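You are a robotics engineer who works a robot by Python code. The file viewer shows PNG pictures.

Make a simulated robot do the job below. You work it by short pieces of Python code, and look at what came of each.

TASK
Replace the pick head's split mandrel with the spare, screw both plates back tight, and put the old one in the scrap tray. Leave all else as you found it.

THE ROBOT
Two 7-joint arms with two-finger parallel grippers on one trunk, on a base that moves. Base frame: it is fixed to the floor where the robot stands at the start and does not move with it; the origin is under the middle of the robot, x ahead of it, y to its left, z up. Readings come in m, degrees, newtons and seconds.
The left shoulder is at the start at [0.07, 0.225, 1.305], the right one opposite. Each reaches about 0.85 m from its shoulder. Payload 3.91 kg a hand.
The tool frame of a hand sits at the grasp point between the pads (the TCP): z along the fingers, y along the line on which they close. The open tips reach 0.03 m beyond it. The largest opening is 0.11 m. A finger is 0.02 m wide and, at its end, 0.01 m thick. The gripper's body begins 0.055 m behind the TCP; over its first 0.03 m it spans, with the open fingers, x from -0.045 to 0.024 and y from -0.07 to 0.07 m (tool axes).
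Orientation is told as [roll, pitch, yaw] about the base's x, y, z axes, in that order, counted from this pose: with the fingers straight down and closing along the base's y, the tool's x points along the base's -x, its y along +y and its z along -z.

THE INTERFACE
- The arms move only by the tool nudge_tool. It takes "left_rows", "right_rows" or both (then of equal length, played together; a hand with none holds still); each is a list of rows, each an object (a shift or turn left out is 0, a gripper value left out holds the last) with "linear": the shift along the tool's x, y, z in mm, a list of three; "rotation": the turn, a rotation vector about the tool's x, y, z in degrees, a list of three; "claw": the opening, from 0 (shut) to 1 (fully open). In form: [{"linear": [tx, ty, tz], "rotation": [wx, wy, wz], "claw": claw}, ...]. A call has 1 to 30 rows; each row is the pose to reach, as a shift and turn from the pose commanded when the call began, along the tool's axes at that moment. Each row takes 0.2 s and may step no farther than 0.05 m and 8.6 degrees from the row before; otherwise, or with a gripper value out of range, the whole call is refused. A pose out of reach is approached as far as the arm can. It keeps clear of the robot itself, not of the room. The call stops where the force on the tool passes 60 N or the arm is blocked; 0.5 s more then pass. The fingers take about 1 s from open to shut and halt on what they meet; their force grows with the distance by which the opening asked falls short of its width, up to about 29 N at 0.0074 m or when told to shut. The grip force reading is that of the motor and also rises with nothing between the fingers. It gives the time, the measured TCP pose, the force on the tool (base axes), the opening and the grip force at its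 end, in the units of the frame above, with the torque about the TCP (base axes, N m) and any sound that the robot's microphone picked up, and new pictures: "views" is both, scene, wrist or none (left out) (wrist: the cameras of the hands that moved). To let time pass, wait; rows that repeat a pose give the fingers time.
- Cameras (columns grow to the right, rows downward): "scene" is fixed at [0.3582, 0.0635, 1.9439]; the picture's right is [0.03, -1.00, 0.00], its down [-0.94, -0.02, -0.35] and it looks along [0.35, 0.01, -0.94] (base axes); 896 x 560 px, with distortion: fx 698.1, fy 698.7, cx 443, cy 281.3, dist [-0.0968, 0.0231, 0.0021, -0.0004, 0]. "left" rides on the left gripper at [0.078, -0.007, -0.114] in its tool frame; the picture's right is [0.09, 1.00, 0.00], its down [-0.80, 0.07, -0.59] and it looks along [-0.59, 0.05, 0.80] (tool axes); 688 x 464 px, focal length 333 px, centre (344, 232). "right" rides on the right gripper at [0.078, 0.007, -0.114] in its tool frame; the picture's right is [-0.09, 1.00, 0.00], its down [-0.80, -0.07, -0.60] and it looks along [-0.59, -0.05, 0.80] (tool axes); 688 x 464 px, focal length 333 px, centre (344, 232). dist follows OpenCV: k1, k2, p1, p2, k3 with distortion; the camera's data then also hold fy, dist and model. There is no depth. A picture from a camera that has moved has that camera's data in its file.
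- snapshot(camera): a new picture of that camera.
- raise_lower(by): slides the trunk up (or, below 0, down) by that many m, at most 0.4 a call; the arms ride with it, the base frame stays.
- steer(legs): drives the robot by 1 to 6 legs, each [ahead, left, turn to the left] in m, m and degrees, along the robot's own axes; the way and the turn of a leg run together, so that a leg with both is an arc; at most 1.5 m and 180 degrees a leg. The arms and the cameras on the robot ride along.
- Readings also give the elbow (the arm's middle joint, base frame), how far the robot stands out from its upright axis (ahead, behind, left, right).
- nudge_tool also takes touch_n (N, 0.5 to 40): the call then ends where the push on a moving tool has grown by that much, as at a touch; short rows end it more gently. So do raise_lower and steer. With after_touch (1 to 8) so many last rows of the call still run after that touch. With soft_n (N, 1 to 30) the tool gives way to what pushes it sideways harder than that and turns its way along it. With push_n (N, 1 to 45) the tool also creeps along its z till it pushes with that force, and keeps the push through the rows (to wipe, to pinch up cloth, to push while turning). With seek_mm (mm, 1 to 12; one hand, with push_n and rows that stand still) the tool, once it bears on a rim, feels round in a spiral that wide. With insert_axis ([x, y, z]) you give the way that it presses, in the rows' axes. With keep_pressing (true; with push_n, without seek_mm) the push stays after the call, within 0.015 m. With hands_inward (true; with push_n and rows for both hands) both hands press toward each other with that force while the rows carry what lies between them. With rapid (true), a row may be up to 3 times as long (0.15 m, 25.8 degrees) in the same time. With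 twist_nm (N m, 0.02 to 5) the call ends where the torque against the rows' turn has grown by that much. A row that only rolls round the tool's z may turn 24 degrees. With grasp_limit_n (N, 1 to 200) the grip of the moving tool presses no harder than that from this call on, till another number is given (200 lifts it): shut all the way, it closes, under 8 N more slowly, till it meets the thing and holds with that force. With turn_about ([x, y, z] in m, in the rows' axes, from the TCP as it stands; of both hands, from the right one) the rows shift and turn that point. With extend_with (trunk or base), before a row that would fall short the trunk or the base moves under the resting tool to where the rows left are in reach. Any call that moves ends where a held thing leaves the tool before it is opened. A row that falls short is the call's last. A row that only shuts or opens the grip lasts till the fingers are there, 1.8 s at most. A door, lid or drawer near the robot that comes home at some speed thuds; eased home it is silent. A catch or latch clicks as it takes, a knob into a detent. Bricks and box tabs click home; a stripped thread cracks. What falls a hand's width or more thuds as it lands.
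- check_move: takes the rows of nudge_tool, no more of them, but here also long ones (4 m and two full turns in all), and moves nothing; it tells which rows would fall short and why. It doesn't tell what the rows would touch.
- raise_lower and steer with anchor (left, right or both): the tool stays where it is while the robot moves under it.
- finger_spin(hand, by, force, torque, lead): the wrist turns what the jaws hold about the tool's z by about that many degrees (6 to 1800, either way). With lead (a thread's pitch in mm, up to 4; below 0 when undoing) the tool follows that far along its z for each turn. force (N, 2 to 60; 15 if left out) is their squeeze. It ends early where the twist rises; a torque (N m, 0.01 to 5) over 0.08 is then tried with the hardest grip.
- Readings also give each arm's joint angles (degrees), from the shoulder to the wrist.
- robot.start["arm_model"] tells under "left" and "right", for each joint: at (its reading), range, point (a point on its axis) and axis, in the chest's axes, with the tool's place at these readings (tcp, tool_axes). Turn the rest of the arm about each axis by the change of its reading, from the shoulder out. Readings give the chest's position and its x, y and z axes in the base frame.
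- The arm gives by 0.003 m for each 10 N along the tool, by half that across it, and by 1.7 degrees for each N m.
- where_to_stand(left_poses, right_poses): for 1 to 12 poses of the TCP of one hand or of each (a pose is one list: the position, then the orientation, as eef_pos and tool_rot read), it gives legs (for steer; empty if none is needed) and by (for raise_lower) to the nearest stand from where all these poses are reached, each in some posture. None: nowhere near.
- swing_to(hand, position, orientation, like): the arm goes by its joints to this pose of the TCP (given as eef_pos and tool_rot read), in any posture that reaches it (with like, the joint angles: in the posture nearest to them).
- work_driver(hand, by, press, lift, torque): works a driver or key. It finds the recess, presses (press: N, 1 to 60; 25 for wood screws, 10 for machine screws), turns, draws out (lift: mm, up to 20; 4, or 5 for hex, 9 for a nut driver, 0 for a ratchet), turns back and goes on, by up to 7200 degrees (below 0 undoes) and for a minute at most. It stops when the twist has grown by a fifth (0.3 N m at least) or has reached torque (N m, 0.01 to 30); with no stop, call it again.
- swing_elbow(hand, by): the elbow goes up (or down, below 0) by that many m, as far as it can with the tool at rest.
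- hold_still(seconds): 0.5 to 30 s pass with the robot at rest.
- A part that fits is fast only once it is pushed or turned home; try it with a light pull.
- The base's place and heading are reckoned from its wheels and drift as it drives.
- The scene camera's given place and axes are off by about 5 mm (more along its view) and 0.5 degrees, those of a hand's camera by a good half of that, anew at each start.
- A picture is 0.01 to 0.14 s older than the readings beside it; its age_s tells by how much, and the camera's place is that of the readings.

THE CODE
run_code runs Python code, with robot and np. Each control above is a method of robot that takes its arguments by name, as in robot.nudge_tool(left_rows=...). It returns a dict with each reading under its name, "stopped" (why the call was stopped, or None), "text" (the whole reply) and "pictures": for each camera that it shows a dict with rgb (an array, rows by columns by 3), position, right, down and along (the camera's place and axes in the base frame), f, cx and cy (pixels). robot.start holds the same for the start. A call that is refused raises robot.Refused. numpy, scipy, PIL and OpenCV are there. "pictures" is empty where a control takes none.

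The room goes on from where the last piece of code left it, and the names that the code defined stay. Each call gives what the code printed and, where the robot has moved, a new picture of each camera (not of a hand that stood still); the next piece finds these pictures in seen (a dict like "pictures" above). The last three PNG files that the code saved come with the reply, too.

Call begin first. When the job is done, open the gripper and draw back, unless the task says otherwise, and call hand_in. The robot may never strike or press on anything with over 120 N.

Request:
begin()

```text
The code runs in /workdir/runs/start0.
time_s: 0.0
left_eef_pos: [0.3736, 0.0364, 1.1844]
left_tool_rot: [0.1, 0.0, -0.1]
left_force: [0.3, -0.1, -0.9]
left_wrist_torque: [0.04, 0.03, 0.01]
left_grip_width: 0.1099
left_gripper_force: 0.1
left_joint angles: [140.8, 19.7, -113.9, 118.1, -62.3, 39.3, -172.0]
left_elbow: [0.2613, 0.3097, 1.5228]
right_eef_pos: [0.4029, -0.3019, 1.1032]
right_tool_rot: [-0.1, 0.0, 0.0]
right_force: [0.9, -0.5, -0.3]
right_wrist_torque: [0.0, 0.01, -0.01]
right_grip_width: 0.1097
right_gripper_force: 0.0
right_joint angles: [-28.6, 125.7, 27.8, 122.6, -67.6, 22.4, 144.4]
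right_elbow: [0.1721, -0.4621, 1.4583]
trunk travel left (down, up): [-0.8, 0.14]
robot x, y, heading: [-0.0003, 0.0007, -0.2]
stands out: [0.455, 0.265, 0.376, 0.546]
chest position: [0.0033, -0.0002, 1.3047]
chest axes: [[1.0, 0.0, -0.0034], [0.0, 1.0, 0.0012], [0.0034, -0.0012, 1.0]]
at 0 s; pictures: scene, right, left
```

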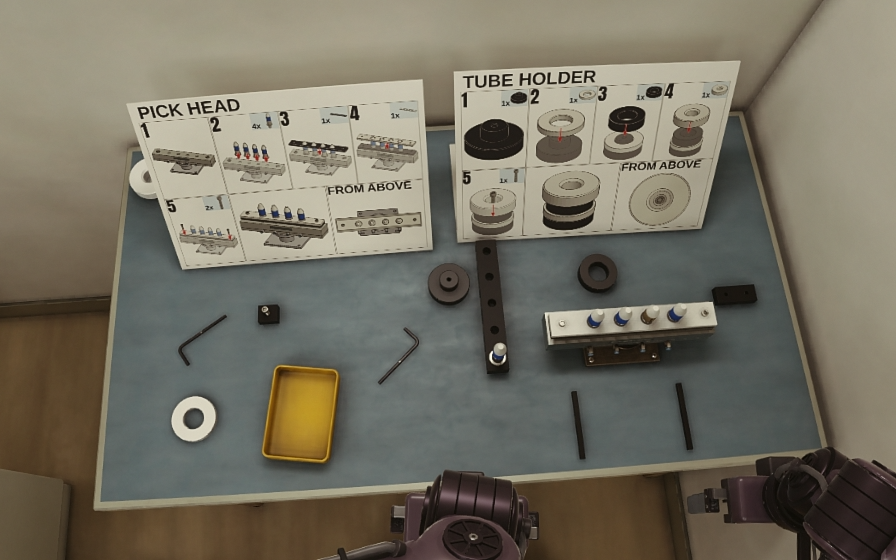

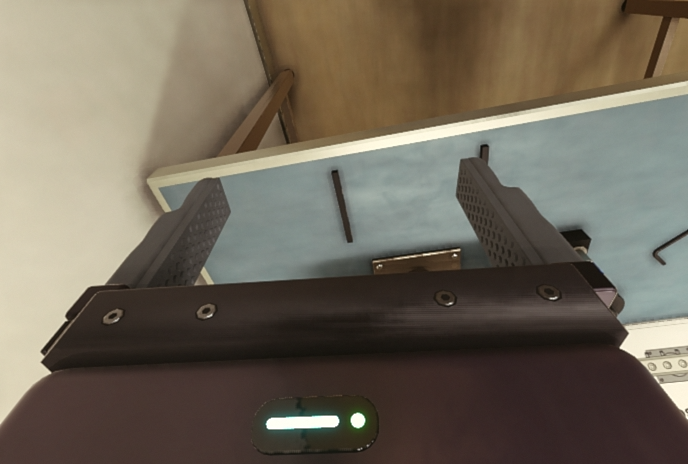

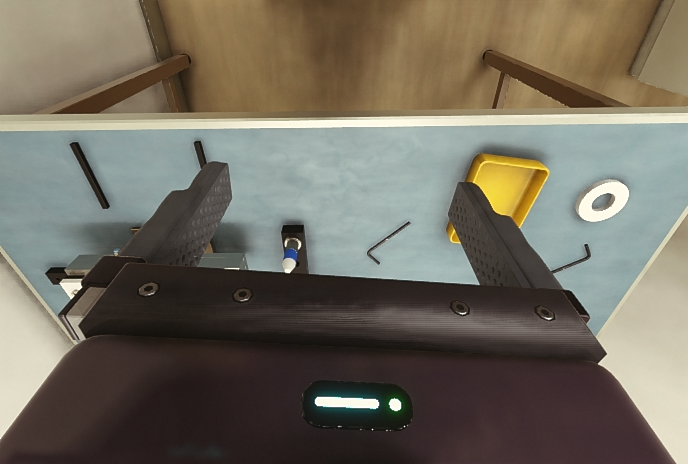

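```python
from PIL import Image
import cv2, time
print(robot.start.keys())
print(robot.start['arm_model'])
s=robot.start['pictures']['scene']
print({k:v for k,v in s.items() if k!='rgb'})
def crop(p,x0,y0,x1,y1,sc,name):
    im=Image.fromarray(np.asarray(p['rgb']).astype(np.uint8)).crop((x0,y0,x1,y1))
    im=im.resize((int((x1-x0)*sc),int((y1-y0)*sc)),Image.BICUBIC); im.save(name)
crop(s,120,70,440,280,4,'a.png')
crop(s,460,230,780,470,4,'b.png')
crop(s,150,280,450,480,4,'c.png')
for k in ('left','right'):
    print({k2:v for k2,v in robot.start['pictures'][k].items() if k2!='rgb'})
```

```text
dict_keys(['stopped', 'text', 'time_s', 'left_eef_pos', 'left_tool_rot', 'left_force', 'left_wrist_torque', 'left_grip_width', 'left_gripper_force', 'left_joint angles', 'left_elbow', 'right_eef_pos', 'right_tool_rot', 'right_force', 'right_wrist_torque', 'right_grip_width', 'right_gripper_force', 'right_joint angles', 'right_elbow', 'trunk travel left (down, up)', 'robot x, y, heading', 'stands out', 'chest position', 'chest axes', 'pictures', 'arm_model'])
{'left': {'at': [140.82, 19.73, -113.94, 118.1, -62.32, 39.31, -172.0], 'range': [[-66.0, 170.0], [-23.0, 147.0], [-147.0, 147.0], [2.0, 144.0], [-84.0, 84.0], [-115.0, 115.0], [-172.0, 172.0]], 'point': [[0.0656, 0.1566, 0.0002], [0.0656, 0.2266, 0.0001], [0.1189, 0.257, 0.066], [0.2534, 0.3109, 0.2192], [0.3172, 0.047, 0.1302], [0.3646, 0.0403, 0.0725], [0.365, 0.0403, 0.0175]], 'axis': [[0.0, -1.0, 0.0012], [-0.7773, 0.0008, 0.6291], [-0.5922, -0.3384, -0.7313], [0.6243, 0.3811, -0.6819], [-0.7624, 0.1068, -0.6383], [0.1391, 0.9903, -0.0005], [-0.006, 0.0013, 1.0]], 'slides': [False, False, False, False, False, False, False], 'tcp': [0.3658, 0.0401, -0.1175], 'tool_axes': [[-1.0, 0.0, -0.006], [0.0, 1.0, -0.0013], [0.006,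 -0.0013, -1.0]]}, 'right': {'at': [-28.57, 125.66, 27.81, 122.57, -67.59, 22.37, 144.41], 'range': [[-66.0, 170.0], [-23.0, 147.0], [-147.0, 147.0], [2.0, 144.0], [-84.0, 84.0], [-115.0, 115.0], [-172.0, 172.0]], 'point': [[0.0656, -0.1534, 0.0006], [0.0656, -0.2234, 0.0007], [0.0905, -0.2965, 0.0469], [0.1679, -0.4616, 0.1531], [0.3705, -0.2825, 0.0611], [0.3941, -0.2992, -0.0081], [0.3945, -0.2993, -0.0631]], 'axis': [[0.0, -1.0, 0.0012], [-0.8798, 0.0006, 0.4753], [0.2771, -0.8119, 0.5139], [-0.069, 0.5167, 0.8534], [0.7494, -0.5378, 0.3862], [0.5825, 0.8128, 0.0017], [0.0059, -0.0021, -1.0]], 'slides': [False, False, False, False, False, False, False], 'tcp': [0.3952, -0.2996, -0.1981], 'tool_axes': [[-1.0, 0.0006, -0.0059], [0.0006, 1.0, -0.0021], [0.0059, -0.0021, -1.0]]}}
{'position': array([0.3582, 0.0635, 1.9439]), 'right': array([ 0.0256, -0.9997,  0.    ]), 'down': array([-0.9351, -0.0239, -0.3536]), 'along': array([ 0.3535,  0.009 , -0.9354]), 'f': 698.1, 'cx': 443.0, 'cy': 281.3, 'fy': 698.7, 'dist': array([-0.0968,  0.0231,  0.0021, -0.0004,  0.    ]), 'model': 'radial', 'age_s': 0.089}
{'position': array([0.2952, 0.0303, 1.2978]), 'right': array([-0.0886,  0.996 ,  0.0015]), 'down': array([0.8009, 0.0703, 0.5947]), 'along': array([ 0.5923,  0.0539, -0.8039]), 'f': 333.4, 'cx': 344.0, 'cy': 232.0, 'age_s': 0.031}
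{'position': array([ 0.324 , -0.2954,  1.2173]), 'right': array([ 0.0897,  0.996 , -0.0013]), 'down': array([ 0.8013, -0.0714,  0.594 ]), 'along': array([ 0.5915, -0.0544, -0.8045]), 'f': 333.4, 'cx': 344.0, 'cy': 232.0, 'age_s': 0.019}
at 0 s; pictures: a.png, b.png, c.png
```

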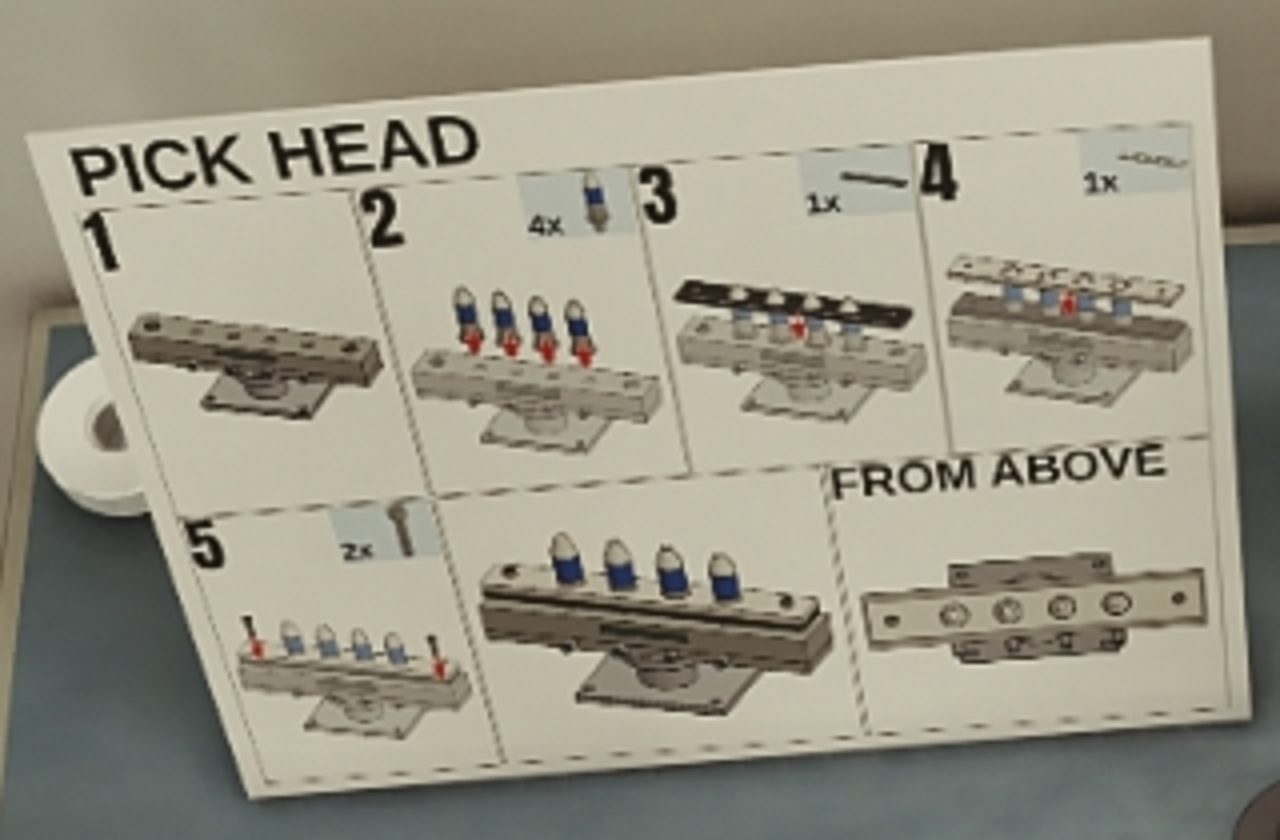

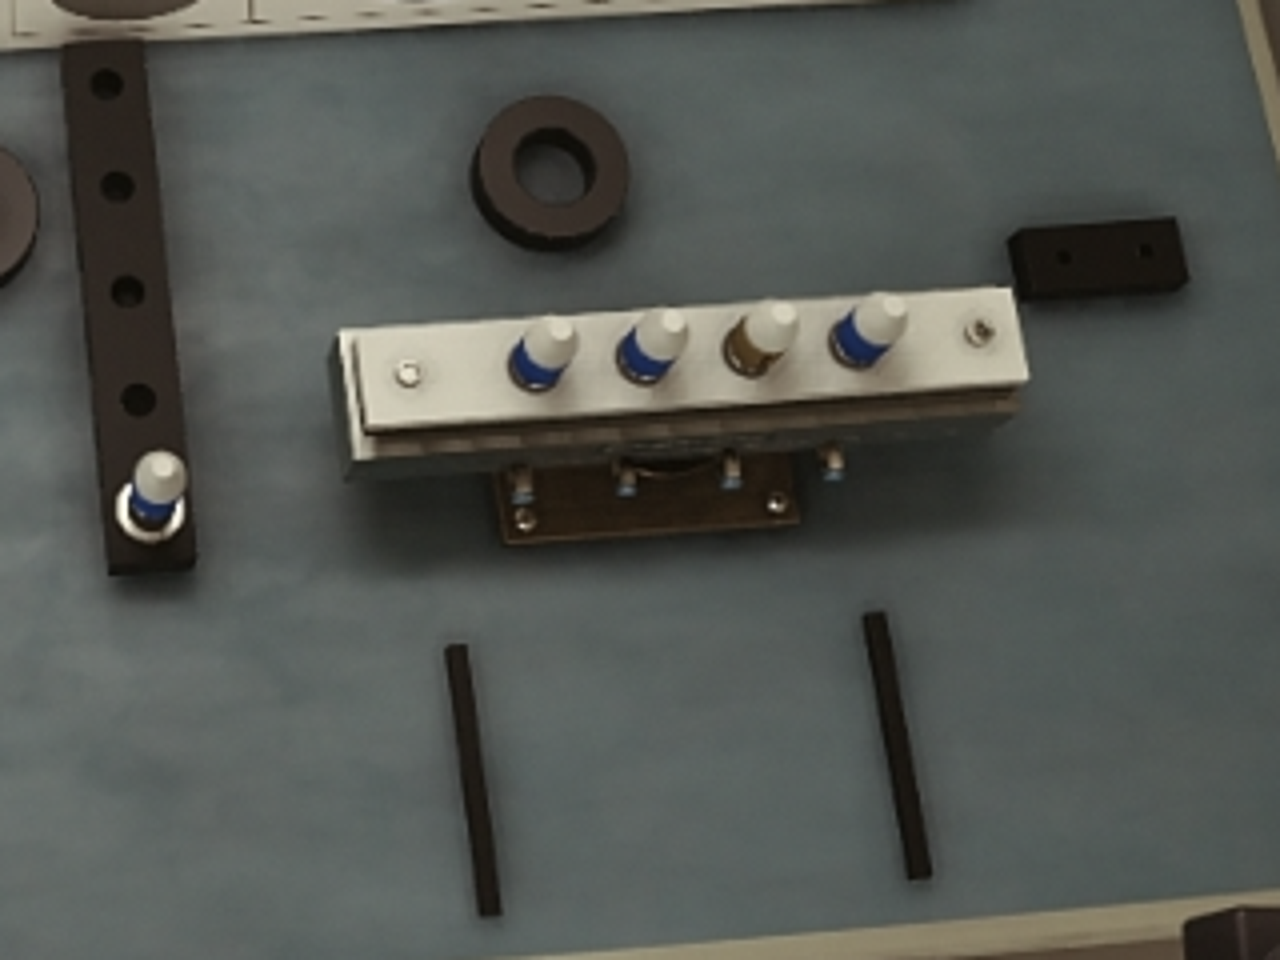

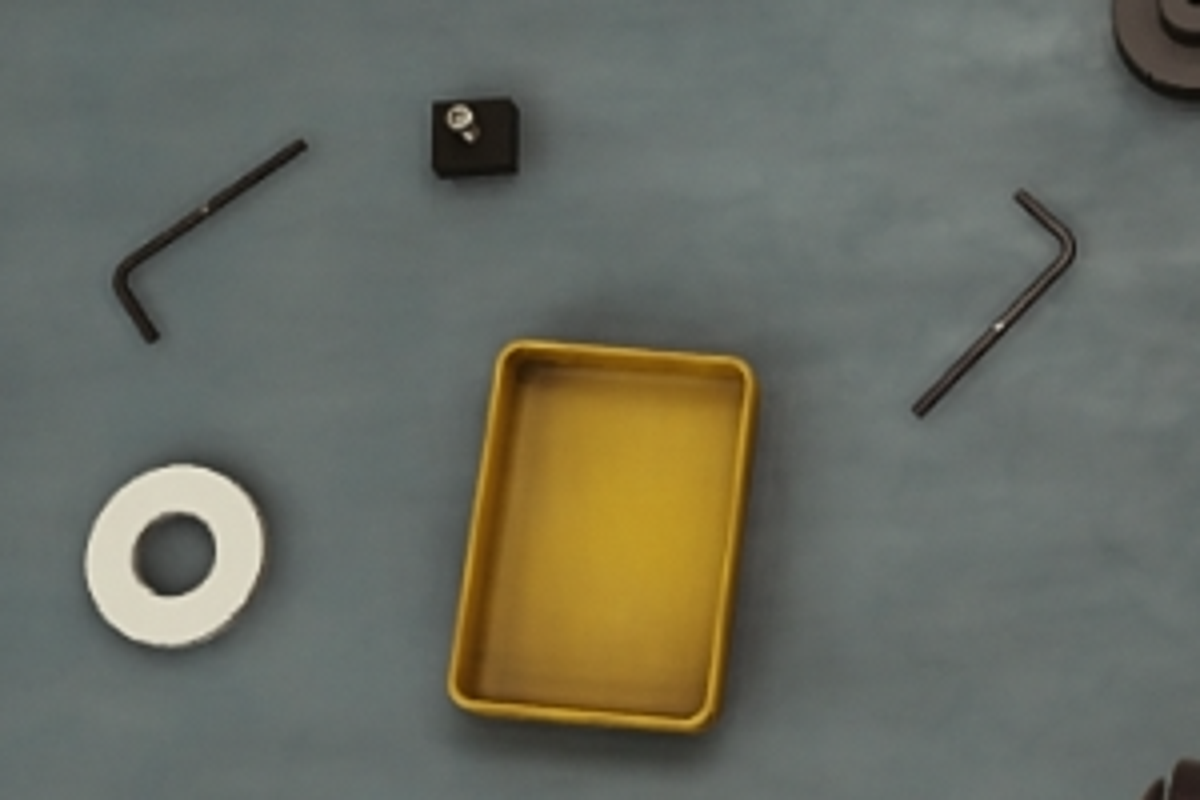

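```python
from scipy.spatial.transform import Rotation as Rot
np.set_printoptions(precision=4,suppress=True)
R0=np.diag([-1.,1,-1])
def rpy2R(r): return Rot.from_euler('xyz',r,degrees=True).as_matrix()@R0
def R2rpy(R): return Rot.from_matrix(R@R0.T).as_euler('xyz',degrees=True)
def Kof(p): return np.array([[p['f'],0,p['cx']],[0,p.get('fy',p['f']),p['cy']],[0,0,1.]])
def Rof(p):
    M=np.array([p['right'],p['down'],p['along']],float).T
    u,_,vt=np.linalg.svd(M); return u@vt
def ray(p,u,v):
    d=p.get('dist',None)
    d=np.zeros(5) if d is None else np.array(d,float)
    x=cv2.undistortPoints(np.array([[[u,v]]],float),Kof(p),d)[0,0]
    r=Rof(p)@np.array([x[0],x[1],1.]); return np.array(p['position'],float),r/np.linalg.norm(r)
def onz(p,u,v,z):
    o,r=ray(p,u,v); return o+r*(z-o[2])/r[2]
def proj(p,X):
    X=np.atleast_2d(np.array(X,float)); Xc=(X-np.array(p['position']))@Rof(p)
    d=p.get('dist',None); d=np.zeros(5) if d is None else np.array(d,float)
    return cv2.projectPoints(Xc,np.zeros(3),np.zeros(3),Kof(p),d)[0][:,0]
def tri(obs):
    A=np.zeros((3,3));b=np.zeros(3);rs=[ray(*o) for o in obs]
    for o,r in rs:
        M=np.eye(3)-np.outer(r,r);A+=M;b+=M@o
    X=np.linalg.solve(A,b)
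    return X,[round(float(np.linalg.norm(np.cross(X-o,r)))*1000,2) for o,r in rs]
P=robot.start['pictures'];S0=P['scene'];L0=P['left'];Rr0=P['right']
print(tri([(S0,582,458),(L0,197,142),(Rr0,484,146)]))
print(tri([(S0,689.5,449),(L0,74,143),(Rr0,335,171)]))
print(tri([(S0,678.5,383),(L0,106,208),(Rr0,350,241)]))
print(tri([(S0,380,383),(L0,409,222)]))
print(tri([(S0,193.5,418.5),(L0,603,200)]))
print(tri([(S0,499,347),(L0,288,269)]))
```

```text
(array([ 0.4845, -0.1506,  0.8565]), [4.25, 3.66, 1.49])
(array([ 0.5009, -0.3204,  0.8552]), [4.54, 2.77, 2.47])
(array([ 0.6052, -0.3109,  0.8571]), [4.25, 2.42, 2.08])
(array([0.5985, 0.1683, 0.8441]), [2.33, 2.33])
(array([0.5316, 0.4652, 0.8424]), [0.16, 0.16])
(array([ 0.6361, -0.0172,  0.9365]), [4.22, 4.22])
at 0 s; pictures: none, as the robot has not moved
```

```python
ZT=0.845
for n,(u,v,z) in dict(screwL=(562,323.5,0.935),screwR=(705,313,0.935),m1=(594.5,322,0.935),m2=(621.5,320,0.935),m3=(648,317.5,0.935),m4=(675,315.5,0.935),
   spare=(497.5,358,0.87),blockH1=(726,294.5,0.865),blockH2=(746,292.5,0.865),ring=(598,272,0.86),rodLa=(574,391,0.85),rodLb=(582,458,0.85),rodRa=(678.5,383,0.85),rodRb=(689.5,449,0.85),
   tray=(301,414,0.85),k1a=(226,316,ZT),k1b=(179,349,ZT),k1c=(188.5,365,ZT),k2a=(379.5,383,ZT),k2b=(418.5,341,ZT),k2c=(405,328,ZT),
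   postR_bl=(457,242,ZT),postR_br=(703,228,ZT),postL_bl=(182,269,ZT),postL_br=(433,250,ZT),
   t_fl=(96,509,ZT),t_fr=(829,451,ZT),t_br=(742,112,ZT),t_bl=(129,148,ZT)).items():
    print(n,onz(S0,u,v,z))

last={'r':robot.start}
def upd(r):
    last['r']=r; return r
def pose(h):
    r=last['r']; return np.array(r[h+'_eef_pos'],float), rpy2R(r[h+'_tool_rot'])
def st(r=None,h=None):
    r=r or last['r']
    for hh in ([h] if h else ['left','right']):
        print(hh,'pos',r[hh+'_eef_pos'],'rot',r[hh+'_tool_rot'],'F',r[hh+'_force'],'T',r[hh+'_wrist_torque'],'w',r[hh+'_grip_width'],'gf',r[hh+'_gripper_force'],'q',r[hh+'_joint angles'])
    if r.get('stopped'): print('STOPPED',r['stopped'])
def mkrows(h,p,R=None,step=0.03,astep=6,claw=None,hold=0,frm=None):
    p0,Rc=frm if frm is not None else pose(h)
    R=Rc if R is None else R
    d=Rc.T@(np.array(p,float)-p0); w=Rot.from_matrix(Rc.T@R).as_rotvec(degrees=True)
    n=max(1,int(np.ceil(max(np.linalg.norm(d)/step,np.linalg.norm(w)/astep))))
    rows=[]
    for i in range(1,n+1):
        row={'linear':[float(x) for x in d*1000*i/n],'rotation':[float(x) for x in w*i/n]}
        if claw is not None: row['claw']=claw
        rows.append(row)
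    rows+= [dict(rows[-1]) for _ in range(hold)]
    return rows
def goto(h,p,R=None,step=0.03,astep=6,claw=None,hold=0,quiet=False,**kw):
    for it in range(6):
        rows=mkrows(h,p,R,step,astep,claw,hold)
        more=len(rows)>30
        if R is None: R=pose(h)[1]
        r=upd(robot.nudge_tool(**{h+'_rows':rows[:30]},**kw))
        if r['stopped'] or not more: break
    if not quiet or r['stopped']: st(r,h)
    return r
def chk(h,p,R=None):
    r=robot.check_move(**{h+'_rows':mkrows(h,p,R,0.05,8)[:30]}); print(r['text'])
def snap(c):
    r=robot.snapshot(camera=c); return r['pictures'][c]
def save(p,name,rot=False,sc=1.5):
    im=Image.fromarray(np.asarray(p['rgb']).astype(np.uint8))
    if rot: im=im.rotate(180)
    im.resize((int(im.width*sc),int(im.height*sc)),Image.BICUBIC).save(name)
chk('right',[0.62,-0.23,1.10],rpy2R([0,0,0]))
```

```text
screwL [ 0.6759 -0.1088  0.935 ]
screwR [ 0.698  -0.3315  0.935 ]
m1 [ 0.6795 -0.1585  0.935 ]
m2 [ 0.6836 -0.2002  0.935 ]
m3 [ 0.6886 -0.2415  0.935 ]
m4 [ 0.6928 -0.2839  0.935 ]
spare [ 0.6368 -0.0156  0.87  ]
blockH1 [ 0.7549 -0.3985  0.865 ]
blockH2 [ 0.7594 -0.4335  0.865 ]
ring [ 0.7912 -0.1855  0.86  ]
rodLa [ 0.5909 -0.1389  0.85  ]
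rodLb [ 0.4864 -0.1477  0.85  ]
rodRa [ 0.6071 -0.3088  0.85  ]
rodRb [ 0.5026 -0.3176  0.85  ]
tray [0.5432 0.2916 0.85  ]
k1a [0.7027 0.4341 0.845 ]
k1b [0.6438 0.5053 0.845 ]
k1c [0.6175 0.4852 0.845 ]
k2a [0.5974 0.1711 0.845 ]
k2b [0.6685 0.1114 0.845 ]
k2c [0.69   0.1344 0.845 ]
postR_bl [0.8463 0.0519 0.845 ]
postR_br [ 0.8857 -0.3807  0.845 ]
postL_bl [0.785  0.5227 0.845 ]
postL_br [0.8303 0.0927 0.845 ]
t_fl [0.3859 0.5991 0.845 ]
t_fr [ 0.5019 -0.5473  0.845 ]
t_br [ 1.1331 -0.4865  0.845 ]
t_bl [1.0241 0.6648 0.845 ]
right hand would fall short: row 4, 5 (row 4: joint 1, 2 at its end (1 is at the shoulder); short by 0.004 m and 0.0 degrees; another posture of the arm reaches the last pose; with extend_with the robot looks for a place from which the rows are in reach)
at 0 s; pictures: scene
```

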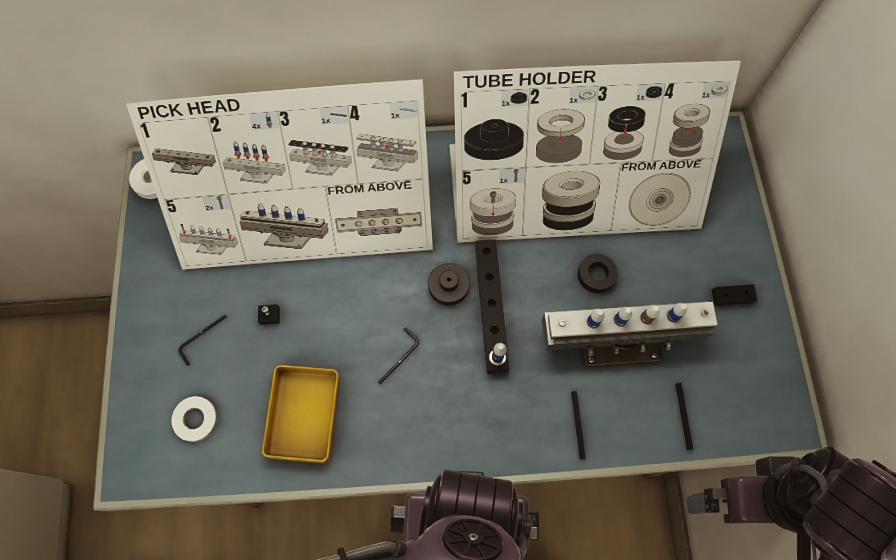

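```python
AM=robot.start['arm_model']
def fk(h,q,allp=False):
    m=AM[h]; R=np.eye(3); t=np.zeros(3); pts=[]; axs=[]
    for i in range(7):
        a=np.array(m['axis'][i]);a=a/np.linalg.norm(a);p=np.array(m['point'][i])
        pts.append(R@p+t); axs.append(R@a)
        Ri=Rot.from_rotvec(a*np.radians(q[i]-m['at'][i])).as_matrix()
        t=R@(p-Ri@p)+t; R=R@Ri
    tcp=R@np.array(m['tcp'])+t; Rt=R@np.array(m['tool_axes']).T
    return (tcp,Rt,np.array(pts),np.array(axs)) if allp else (tcp,Rt)
for h in ('left','right'):
    tcp,Rt,pts,axs=fk(h,[0]*7,True); print(h,'zero',tcp,'\n',Rt,'\n',pts,'\n',axs)
def P6(p,r): return [float(x) for x in p]+[float(x) for x in r]
r=robot.where_to_stand(right_poses=[P6([0.676,-0.109,0.95],[0,0,0]),P6([0.698,-0.33,0.95],[0,0,0]),P6([0.698,-0.33,1.08],[0,0,0]),P6([0.757,-0.42,0.89],[0,0,0]),P6([0.55,-0.22,0.87],[0,0,0]),P6([0.637,-0.016,0.92],[0,0,0])],
  left_poses=[P6([0.64,0.14,0.86],[0,0,0]),P6([0.54,0.29,0.9],[0,0,0])])
print(r['text'])
```

```text
left zero [ 0.0684  0.2254 -0.8498] 
 [[-1.     -0.      0.0035]
 [-0.      1.     -0.0013]
 [-0.0035 -0.0013 -1.    ]] 
 [[ 0.0656  0.1566  0.0002]
 [ 0.0656  0.2266  0.0001]
 [ 0.0659  0.2264 -0.0899]
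 [ 0.0866  0.2261 -0.2998]
 [ 0.0676  0.2258 -0.5849]
 [ 0.0678  0.2257 -0.6598]
 [ 0.068   0.2256 -0.7148]] 
 [[ 0.     -1.      0.0012]
 [ 1.      0.      0.0034]
 [-0.0034  0.0013  1.    ]
 [ 0.0001 -1.      0.0013]
 [ 1.      0.0001  0.0035]
 [ 0.0001 -1.      0.0012]
 [-0.0035  0.0013  1.    ]]
right zero [ 0.0684 -0.2246 -0.8493] 
 [[-1.      0.0001  0.0034]
 [ 0.0001  1.     -0.0013]
 [-0.0034 -0.0013 -1.    ]] 
 [[ 0.0656 -0.1534  0.0006]
 [ 0.0656 -0.2234  0.0007]
 [ 0.0659 -0.2234 -0.0893]
 [ 0.0866 -0.2237 -0.2993]
 [ 0.0676 -0.2241 -0.5843]
 [ 0.0679 -0.2242 -0.6593]
 [ 0.068  -0.2244 -0.7143]] 
 [[ 0.     -1.      0.0012]
 [-1.      0.     -0.0033]
 [ 0.0033 -0.0012 -1.    ]
 [-0.0001 -1.      0.0013]
 [-1.      0.0001 -0.0033]
 [-0.0002 -1.      0.0013]
 [ 0.0034 -0.0013 -1.    ]]
legs: [[0.225, -0.075, 0.0]]
by: 0.0
at 0 s; pictures: scene
```

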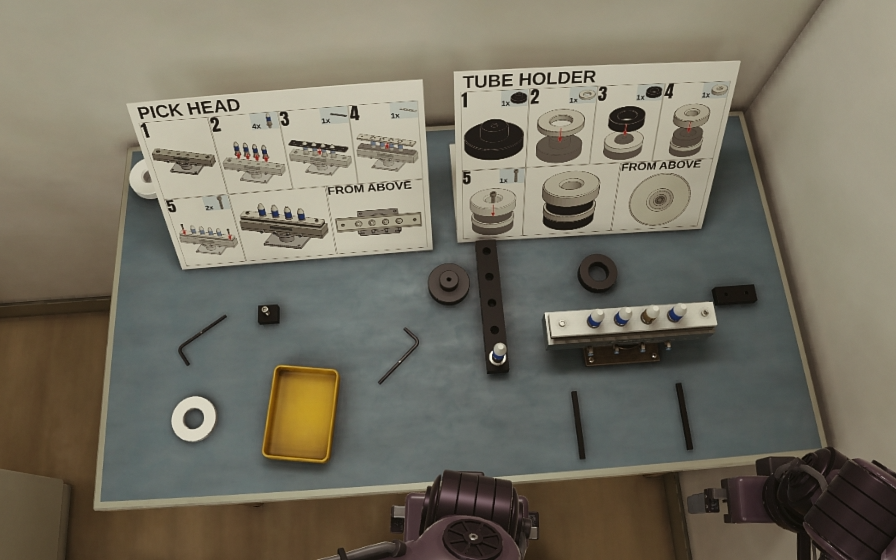

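```python
print('wall base R cam',onz(Rr0,252,0,0),onz(Rr0,290,140,0))
print('wall base L cam',onz(L0,160,0,0),onz(L0,190,112,0))
print('wall base scene',onz(S0,668,478,0),onz(S0,682,555,0))
print('legs',onz(Rr0,287,76,0),onz(L0,186,62,0),onz(L0,490,57,0),onz(Rr0,630,5,0))
print('back wall',onz(S0,0,318,0),onz(S0,105,308,0))
print('poster tops', [ray(S0,*uv)[1] for uv in [(454,71),(740,61),(127,103),(423,80)]])
crop(S0,600,380,896,560,4,'a.png')
save(Rr0,'b.png',True); save(L0,'c.png',True)
```

```text
wall base R cam [ 0.3331 -0.5749  0.    ] [ 0.7714 -0.5418  0.    ]
wall base L cam [ 0.3845 -0.5499  0.    ] [ 0.7347 -0.5194  0.    ]
wall base scene [ 0.5356 -0.547   0.    ] [ 0.3359 -0.5707  0.    ]
legs [ 0.5503 -0.5105  0.    ] [ 0.5598 -0.5015  0.    ] [0.4501 0.5576 0.    ] [0.4476 0.5583 0.    ]
back wall [0.9418 1.4209 0.    ] [0.9825 1.0935 0.    ]
poster tops [array([ 0.6107,  0.0003, -0.7919]), array([ 0.5871, -0.3697, -0.7202]), array([ 0.5181,  0.4234, -0.7432]), array([ 0.5997,  0.0431, -0.799 ])]
at 0 s; pictures: a.png, b.png, c.png
```

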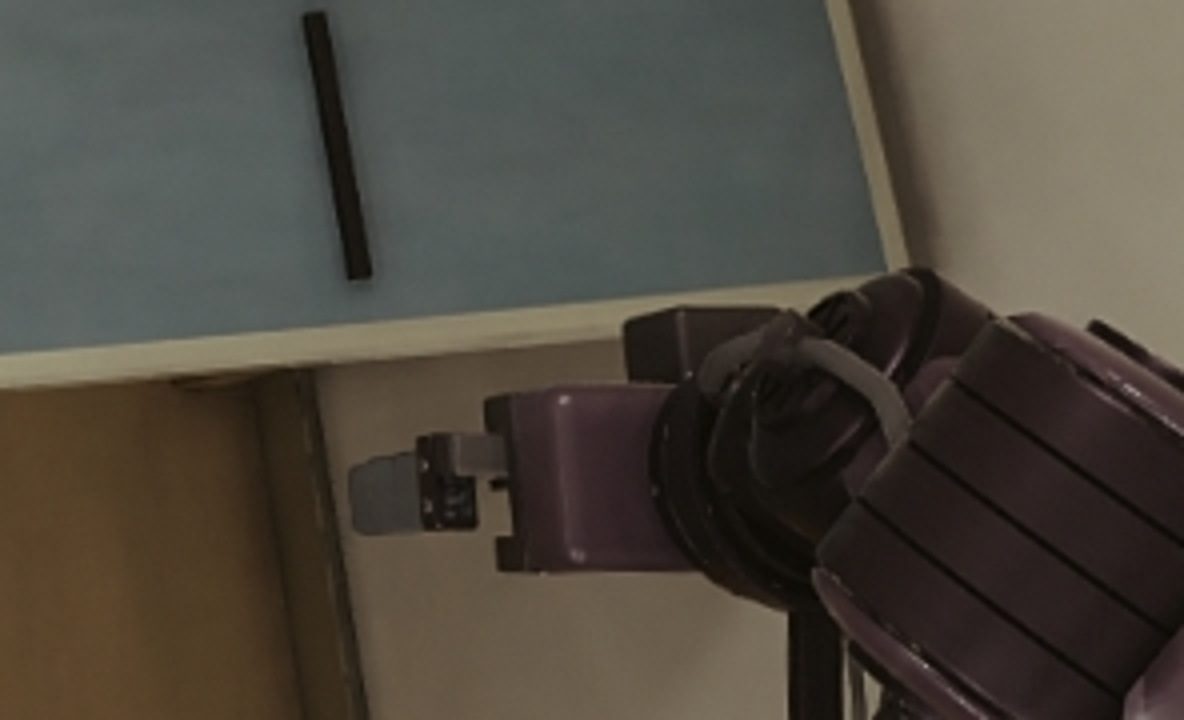

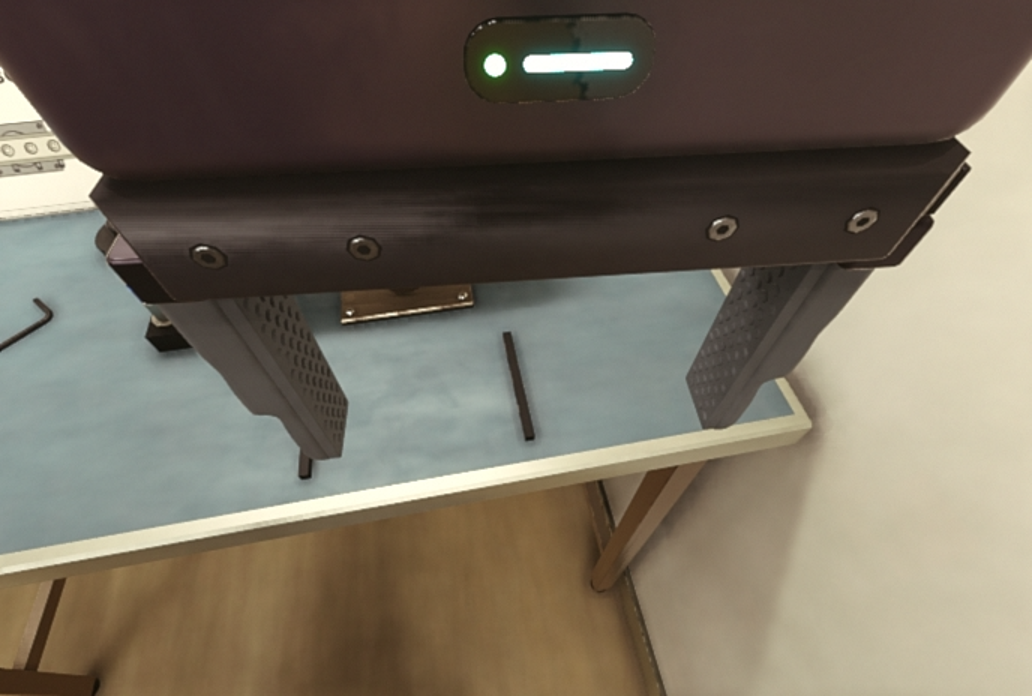

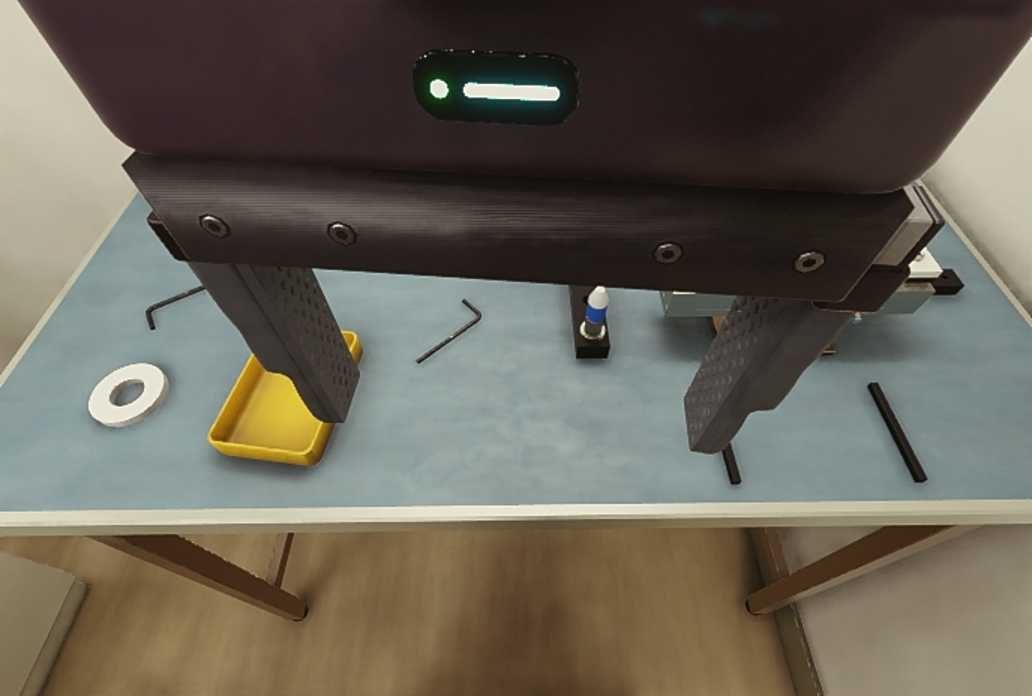

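```python
from scipy.optimize import least_squares
def ik(h,p,R,q0,chest,fix=None,w=0.0):
    lo,hi=np.array(AM[h]['range']).T
    p=np.array(p,float)-np.array(chest)
    q0=np.clip(np.array(q0,float),lo+1e-3,hi-1e-3)
    def f(q):
        t,Rt=fk(h,q)
        e=[(t-p)*1000,Rot.from_matrix(Rt@R.T).as_rotvec(degrees=True)*3,(q-q0)*0.003]
        if fix is not None: e.append([(q[fix[0]]-fix[1])*0.3])
        return np.concatenate(e)
    s=least_squares(f,q0,bounds=(lo,hi))
    t,Rt,pts,_=fk(h,s.x,True)
    return s.x,np.linalg.norm(s.fun[:6]),pts[3]+chest
for cz in (1.305,1.43):
  chest=np.array([0.2,0,cz]); print('chest',chest)
  for n,p,yaw in [('A',[0.676,-0.109,1.02],0),('B',[0.698,-0.33,1.02],0),('C',[0.757,-0.42,0.89],0),('D',[0.687,-0.22,0.96],90),('E',[0.55,-0.22,0.88],90),('F',[0.637,-0.016,0.92],0),('G',[0.54,0.27,0.9],45),('H',[0.64,0.14,0.875],0)]:
    out=[]
    for j2 in (0,25,50):
        q,e,el=ik('right',p,rpy2R([0,0,yaw]),[20,j2,0,70,0,-90,0],chest,fix=(1,j2))
        print(n,np.round(q),round(e,1),np.round(el,2))
```

```text
chest [0.2   0.    1.305]
A [  13.   -4.  -15.  109.    0. -115.   15.] 26.1 [ 0.35 -0.2   1.02]
A [  13.   -2.  -17.  109.    3. -115.   14.] 26.2 [ 0.35 -0.21  1.02]
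A [  14.   -1.  -18.  109.    6. -115.   13.] 26.4 [ 0.36 -0.21  1.02]
B [  17.    4.   13.  104.   -0. -115.  -14.] 23.0 [ 0.37 -0.25  1.03]
B [  17.    5.   12.  104.    2. -115.  -15.] 23.1 [ 0.37 -0.25  1.03]
B [  17.    6.   11.  104.    5. -115.  -17.] 23.2 [ 0.37 -0.26  1.03]
C [ 29.  11.  20.  66.  -3. -97. -20.] 0.2 [ 0.42 -0.29  1.06]
C [ 33.  11.  10.  60.  44. -96. -58.] 0.2 [ 0.44 -0.29  1.07]
C [ 33.  12.   9.  60.  45. -96. -59.] 0.7 [ 0.44 -0.29  1.07]
D [  13.   -0.   -1.  102.    0. -115.  -90.] 0.0 [ 0.35 -0.22  1.02]
D [  14.    7.  -10.  101.   23. -115. -102.] 2.1 [ 0.36 -0.26  1.02]
D [  14.    9.  -13.  101.   28. -115. -106.] 3.8 [ 0.36 -0.27  1.02]
E [ -18.   -0.   -1.  120.   -0. -102.  -89.] 0.0 [ 0.19 -0.22  1.01]
E [  -5.   25.  -29.  115.   70. -110. -125.] 0.0 [ 0.26 -0.34  1.03]
E [   1.   32.  -39.  113.   84. -115. -130.] 0.6 [ 0.29 -0.37  1.04]
F [  15.   -0.  -39.   96.   29. -110.   11.] 0.0 [ 0.36 -0.21  1.02]
F [  24.    5.  -53.   91.   60. -115.   -8.] 0.5 [ 0.4  -0.23  1.04]
F [  24.    5.  -53.   92.   61. -115.   -9.] 1.2 [ 0.4  -0.23  1.04]
G [ 17. -23. -60.  71.  -7. -91.  24.] 34.2 [ 0.35 -0.09  1.05]
G [ 17. -23. -60.  71.  -7. -91.  24.] 34.2 [ 0.35 -0.09  1.05]
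G [ 17. -23. -60.  71.  -7. -91.  24.] 34.2 [ 0.35 -0.09  1.05]
H [ 21. -19. -40.  67.  -3. -95.  46.] 0.4 [ 0.38 -0.11  1.05]
H [ 21. -19. -40.  67.  -3. -95.  47.] 1.0 [ 0.38 -0.11  1.05]
H [ 21. -19. -40.  67.  -3. -95.  47.] 1.6 [ 0.38 -0.11  1.05]
chest [0.2  0.   1.43]
A [  11.   -0.  -21.   94.   16. -105.    5.] 0.0 [ 0.34 -0.22  1.14]
A [  25.   10.  -45.   84.   76. -115.  -34.] 0.4 [ 0.41 -0.26  1.17]
A [  25.   10.  -46.   84.   76. -115.  -34.] 1.0 [ 0.41 -0.26  1.17]
B [  15.    0.   21.   89.  -22. -104.    1.] 0.0 [ 0.36 -0.23  1.15]
B [  22.   20.  -18.   77.   80. -115.  -69.] 0.1 [ 0.39 -0.32  1.18]
B [  22.   20.  -18.   77.   80. -115.  -69.] 0.6 [ 0.39 -0.32  1.18]
C [ 44.   7.  33.  27.  42. -62. -67.] 0.2 [ 0.49 -0.27  1.23]
C [ 43.  25.  -8.  22. -47. -57.  30.] 0.0 [ 0.47 -0.35  1.25]
C [ 48.  26. -19.  16. -51. -48.  37.] 0.8 [ 0.48 -0.35  1.26]
D [  8.  -0.  -1.  87.   0. -95. -90.] 0.0 [ 0.33 -0.22  1.14]
D [  20.    3.  -19.   73.   84.  -99. -157.] 1.1 [ 0.38 -0.23  1.15]
D [  20.    4.  -20.   73.   84. -100. -156.] 2.3 [ 0.39 -0.24  1.16]
E [-17.   0.  -1.  99.   1. -82. -90.] 0.0 [ 0.2  -0.22  1.14]
E [ -3.  25. -14.  91. -72. -65.  -3.] 0.0 [ 0.27 -0.35  1.16]
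E [ 41.  49. -84.  94. -58. -32.  34.] 0.0 [ 0.41 -0.44  1.27]
F [ 22.  -0. -29.  67. -73. -79. 101.] 0.0 [ 0.4  -0.21  1.16]
F [ 54.  12. -84.  68. -72. -31. 139.] 0.5 [ 0.51 -0.27  1.26]
F [ 54.  12. -85.  68. -72. -31. 139.] 1.3 [ 0.51 -0.27  1.26]
G [ 23. -23. -62.  48. -25. -67.  44.] 35.5 [ 0.38 -0.09  1.19]
G [ 23. -23. -62.  48. -25. -67.  44.] 35.5 [ 0.38 -0.09  1.19]
G [ 23. -23. -62.  48. -25. -67.  44.] 35.5 [ 0.38 -0.09  1.19]
H [ 33. -20. -45.  33. -28. -68.  74.] 0.8 [ 0.43 -0.11  1.21]
H [ 33. -20. -45.  34. -29. -67.  75.] 1.7 [ 0.43 -0.11  1.21]
H [ 33. -20. -46.  34. -30. -67.  76.] 2.6 [ 0.43 -0.11  1.2 ]
at 0 s; pictures: none, as the robot has not moved
```

```python
r=upd(robot.steer(legs=[[0.0,0.16,0]])); print(r['text'])
r=upd(robot.raise_lower(by=0.11)); print(r['text'])
p=snap('scene'); print({k:v for k,v in p.items() if k!='rgb'})
```

```text
time_s: 5.8
left_eef_pos: [0.3741, 0.1816, 1.1849]
left_tool_rot: [0.1, 0.1, 0.0]
left_force: [-0.1, -0.6, 0.1]
left_wrist_torque: [0.01, 0.0, 0.01]
left_grip_width: 0.1099
left_gripper_force: 0.1
left_joint angles: [140.8, 19.7, -114.0, 118.1, -62.3, 39.3, -172.1]
left_elbow: [0.2573, 0.4566, 1.5244]
right_eef_pos: [0.4043, -0.1568, 1.1037]
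right_tool_rot: [0.0, 0.0, 0.1]
right_force: [-0.9, 0.2, 0.0]
right_wrist_torque: [0.04, -0.01, 0.0]
right_grip_width: 0.1097
right_gripper_force: 0.1
right_joint angles: [-28.6, 125.7, 27.8, 122.5, -67.6, 22.5, 144.3]
right_elbow: [0.1744, -0.3195, 1.4553]
trunk travel left (down, up): [-0.8, 0.14]
robot x, y, heading: [0.0029, 0.1486, 0.1]
stands out: [0.455, 0.265, 0.376, 0.546]
chest position: [0.0046, 0.1417, 1.3036]
chest axes: [[1.0, 0.0021, -0.0034], [-0.0021, 1.0, 0.0012], [0.0034, -0.0012, 1.0]]
stops so far: 1
stopped in leg 1: the robot was blocked (the scanner: something stands in the base's way); the commanded pose is now the measured one
time_s: 7.7
left_eef_pos: [0.375, 0.1828, 1.293]
left_tool_rot: [0.1, 0.1, 0.0]
left_force: [0.4, -0.8, 0.2]
left_wrist_torque: [0.01, 0.01, -0.03]
left_grip_width: 0.1099
left_gripper_force: 0.1
left_joint angles: [140.9, 19.7, -113.9, 118.0, -62.4, 39.5, -172.1]
left_elbow: [0.2602, 0.4554, 1.6339]
right_eef_pos: [0.4056, -0.1579, 1.2132]
right_tool_rot: [0.0, 0.0, 0.1]
right_force: [-0.5, -0.3, -1.2]
right_wrist_torque: [-0.01, -0.01, 0.01]
right_grip_width: 0.1097
right_gripper_force: 0.0
right_joint angles: [-28.5, 125.8, 27.8, 122.4, -67.6, 22.7, 144.4]
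right_elbow: [0.1754, -0.3194, 1.5647]
trunk travel left (down, up): [-0.91, 0.03]
robot x, y, heading: [0.0029, 0.1486, 0.1]
stands out: [0.456, 0.265, 0.375, 0.546]
chest position: [0.0052, 0.1421, 1.4147]
chest axes: [[1.0, 0.0021, -0.0038], [-0.0021, 1.0, 0.0013], [0.0038, -0.0013, 1.0]]
stops so far: 1
{'position': array([0.3582, 0.0635, 1.9439]), 'right': array([ 0.0256, -0.9997,  0.    ]), 'down': array([-0.9351, -0.0239, -0.3536]), 'along': array([ 0.3535,  0.009 , -0.9354]), 'f': 698.1, 'cx': 443.0, 'cy': 281.3, 'fy': 698.7, 'dist': array([-0.0968,  0.0231,  0.0021, -0.0004,  0.    ]), 'model': 'radial', 'age_s': 0.09}
at 8 s; pictures: scene, right, left
```

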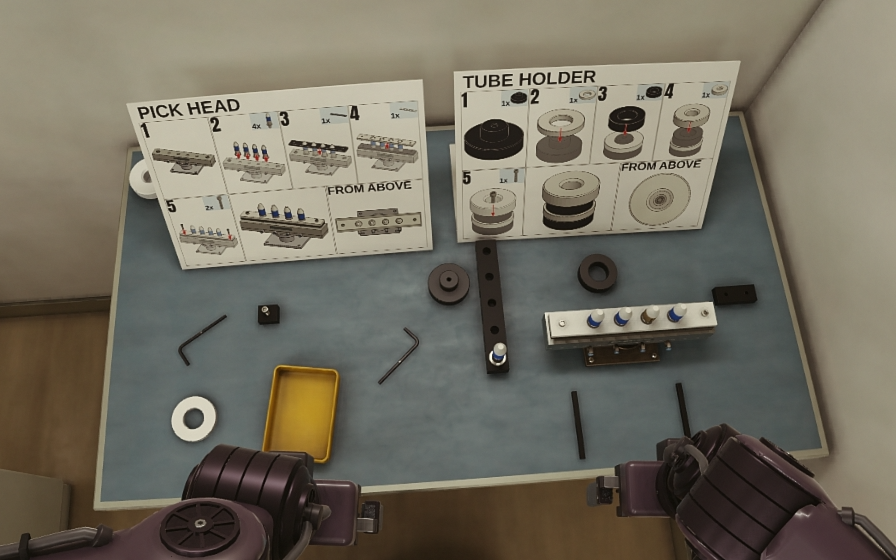

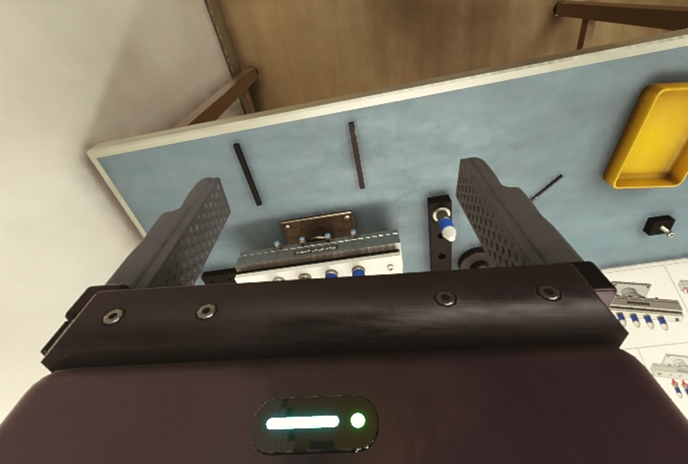

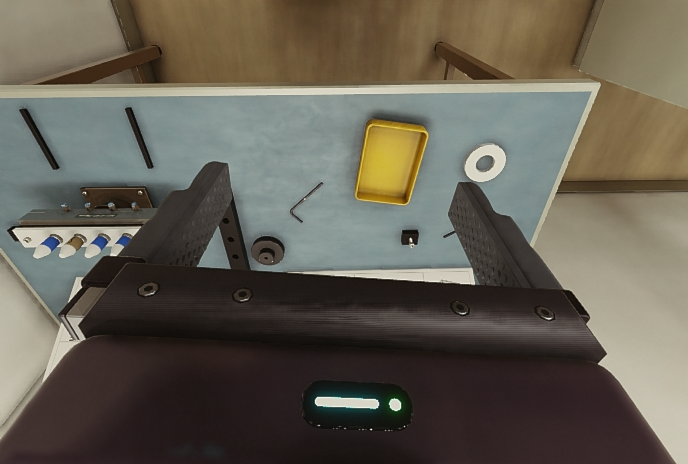

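```python
p,R=pose('left')
chk('left',p+[0,0.03,0.0],rpy2R([25,35,0]))
chk('left',p+[-0.04,0.1,0.0],rpy2R([25,35,0]))
```

```text
left hand would fall short: row 5, 6 (row 5: joint 3, 7 at its end (1 is at the shoulder); short by 0.005 m and 5.0 degrees; no clear posture reaches the last pose from here; it does with the base 0.1 m ahead and 0.0 to the left; it does with the tool turned by [-12.0, 0.0, 9.0] degrees about the base axes; with extend_with the robot looks for a place from which the rows are in reach)
left hand would fall short: row 4, 5, 6 (row 4: joint 3, 7 at its end (1 is at the shoulder); short by 0.008 m and 3.0 degrees; another posture of the arm reaches the last pose; with extend_with the robot looks for a place from which the rows are in reach)
at 8 s; pictures: scene
```

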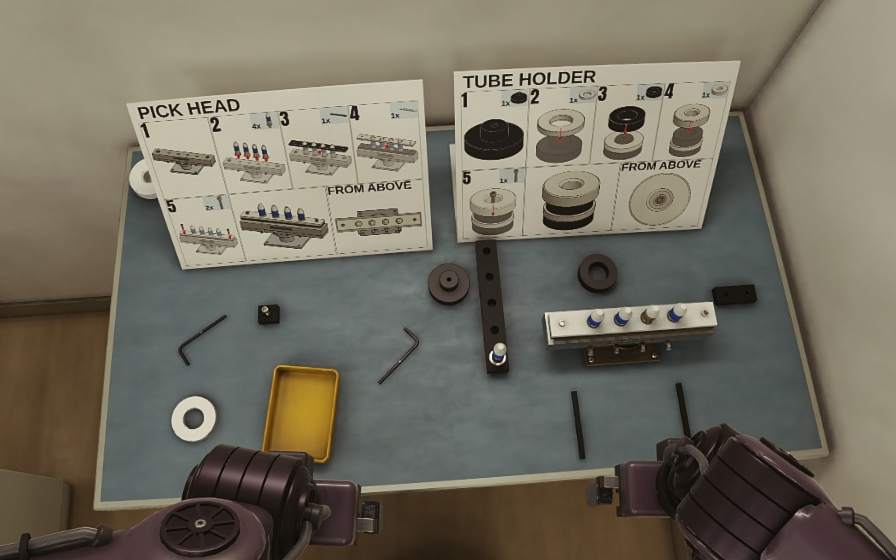

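```python
p,R=pose('left')
for rr in ([10,30,0],[10,30,20],[15,30,40],[0,30,0]):
    print(rr); chk('left',p+[0.02,0.04,0.0],rpy2R(rr))
```

```text
[10, 30, 0]
left hand would fall short: row 4 (row 4: joint 3, 7 at its end (1 is at the shoulder); short by 0.01 m and 7.0 degrees; another posture of the arm reaches the last pose; with extend_with the robot looks for a place from which the rows are in reach)
[10, 30, 20]
every row is in reach
[15, 30, 40]
every row is in reach
[0, 30, 0]
left hand would fall short: row 4 (row 4: joint 3, 7 at its end (1 is at the shoulder); short by 0.004 m and 2.0 degrees; another posture of the arm reaches the last pose; with extend_with the robot looks for a place from which the rows are in reach)
at 8 s; pictures: scene
```

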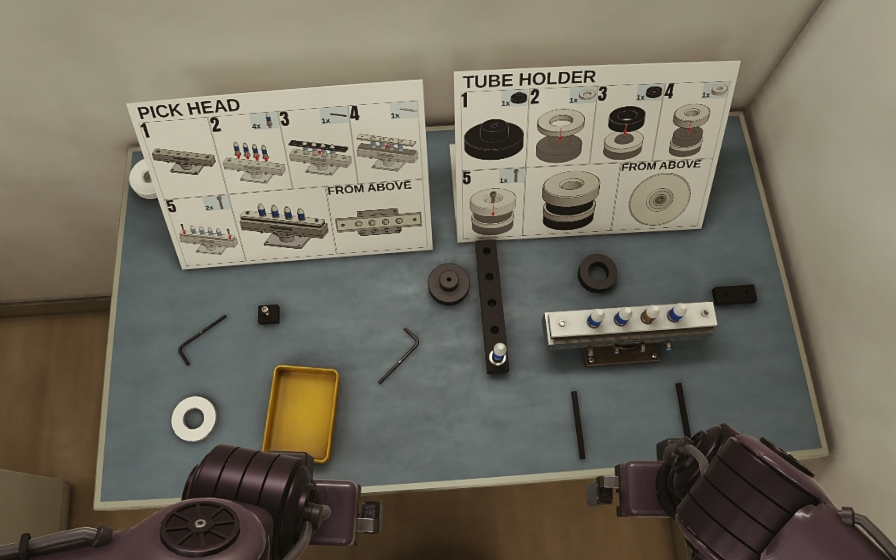

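```python
p,R=pose('left')
r=goto('left',p+[0.02,0.04,0.0],rpy2R([15,30,40]))
print(r['left_elbow'],r['stands out'])
A=snap('left'); save(A,'a.png',True); print({k:v for k,v in A.items() if k!='rgb'})
```

```text
left pos [0.3932, 0.2248, 1.2966] rot [14.9, 30.0, 40.1] F [-0.1, -0.5, 0.5] T [0.01, -0.01, 0.04] w 0.1099 gf 0.0 q [133.6, 18.3, -127.8, 98.0, -67.8, 70.5, -163.4]
[0.2876, 0.4462, 1.6052] [0.554, 0.265, 0.376, 0.546]
{'position': array([0.4049, 0.1876, 1.427 ]), 'right': array([-0.58  ,  0.7706,  0.2643]), 'down': array([0.8122, 0.5719, 0.1148]), 'along': array([-0.0627,  0.2813, -0.9576]), 'f': 333.4, 'cx': 344.0, 'cy': 232.0, 'age_s': 0.043}
at 11 s; pictures: scene, left, a.png
```

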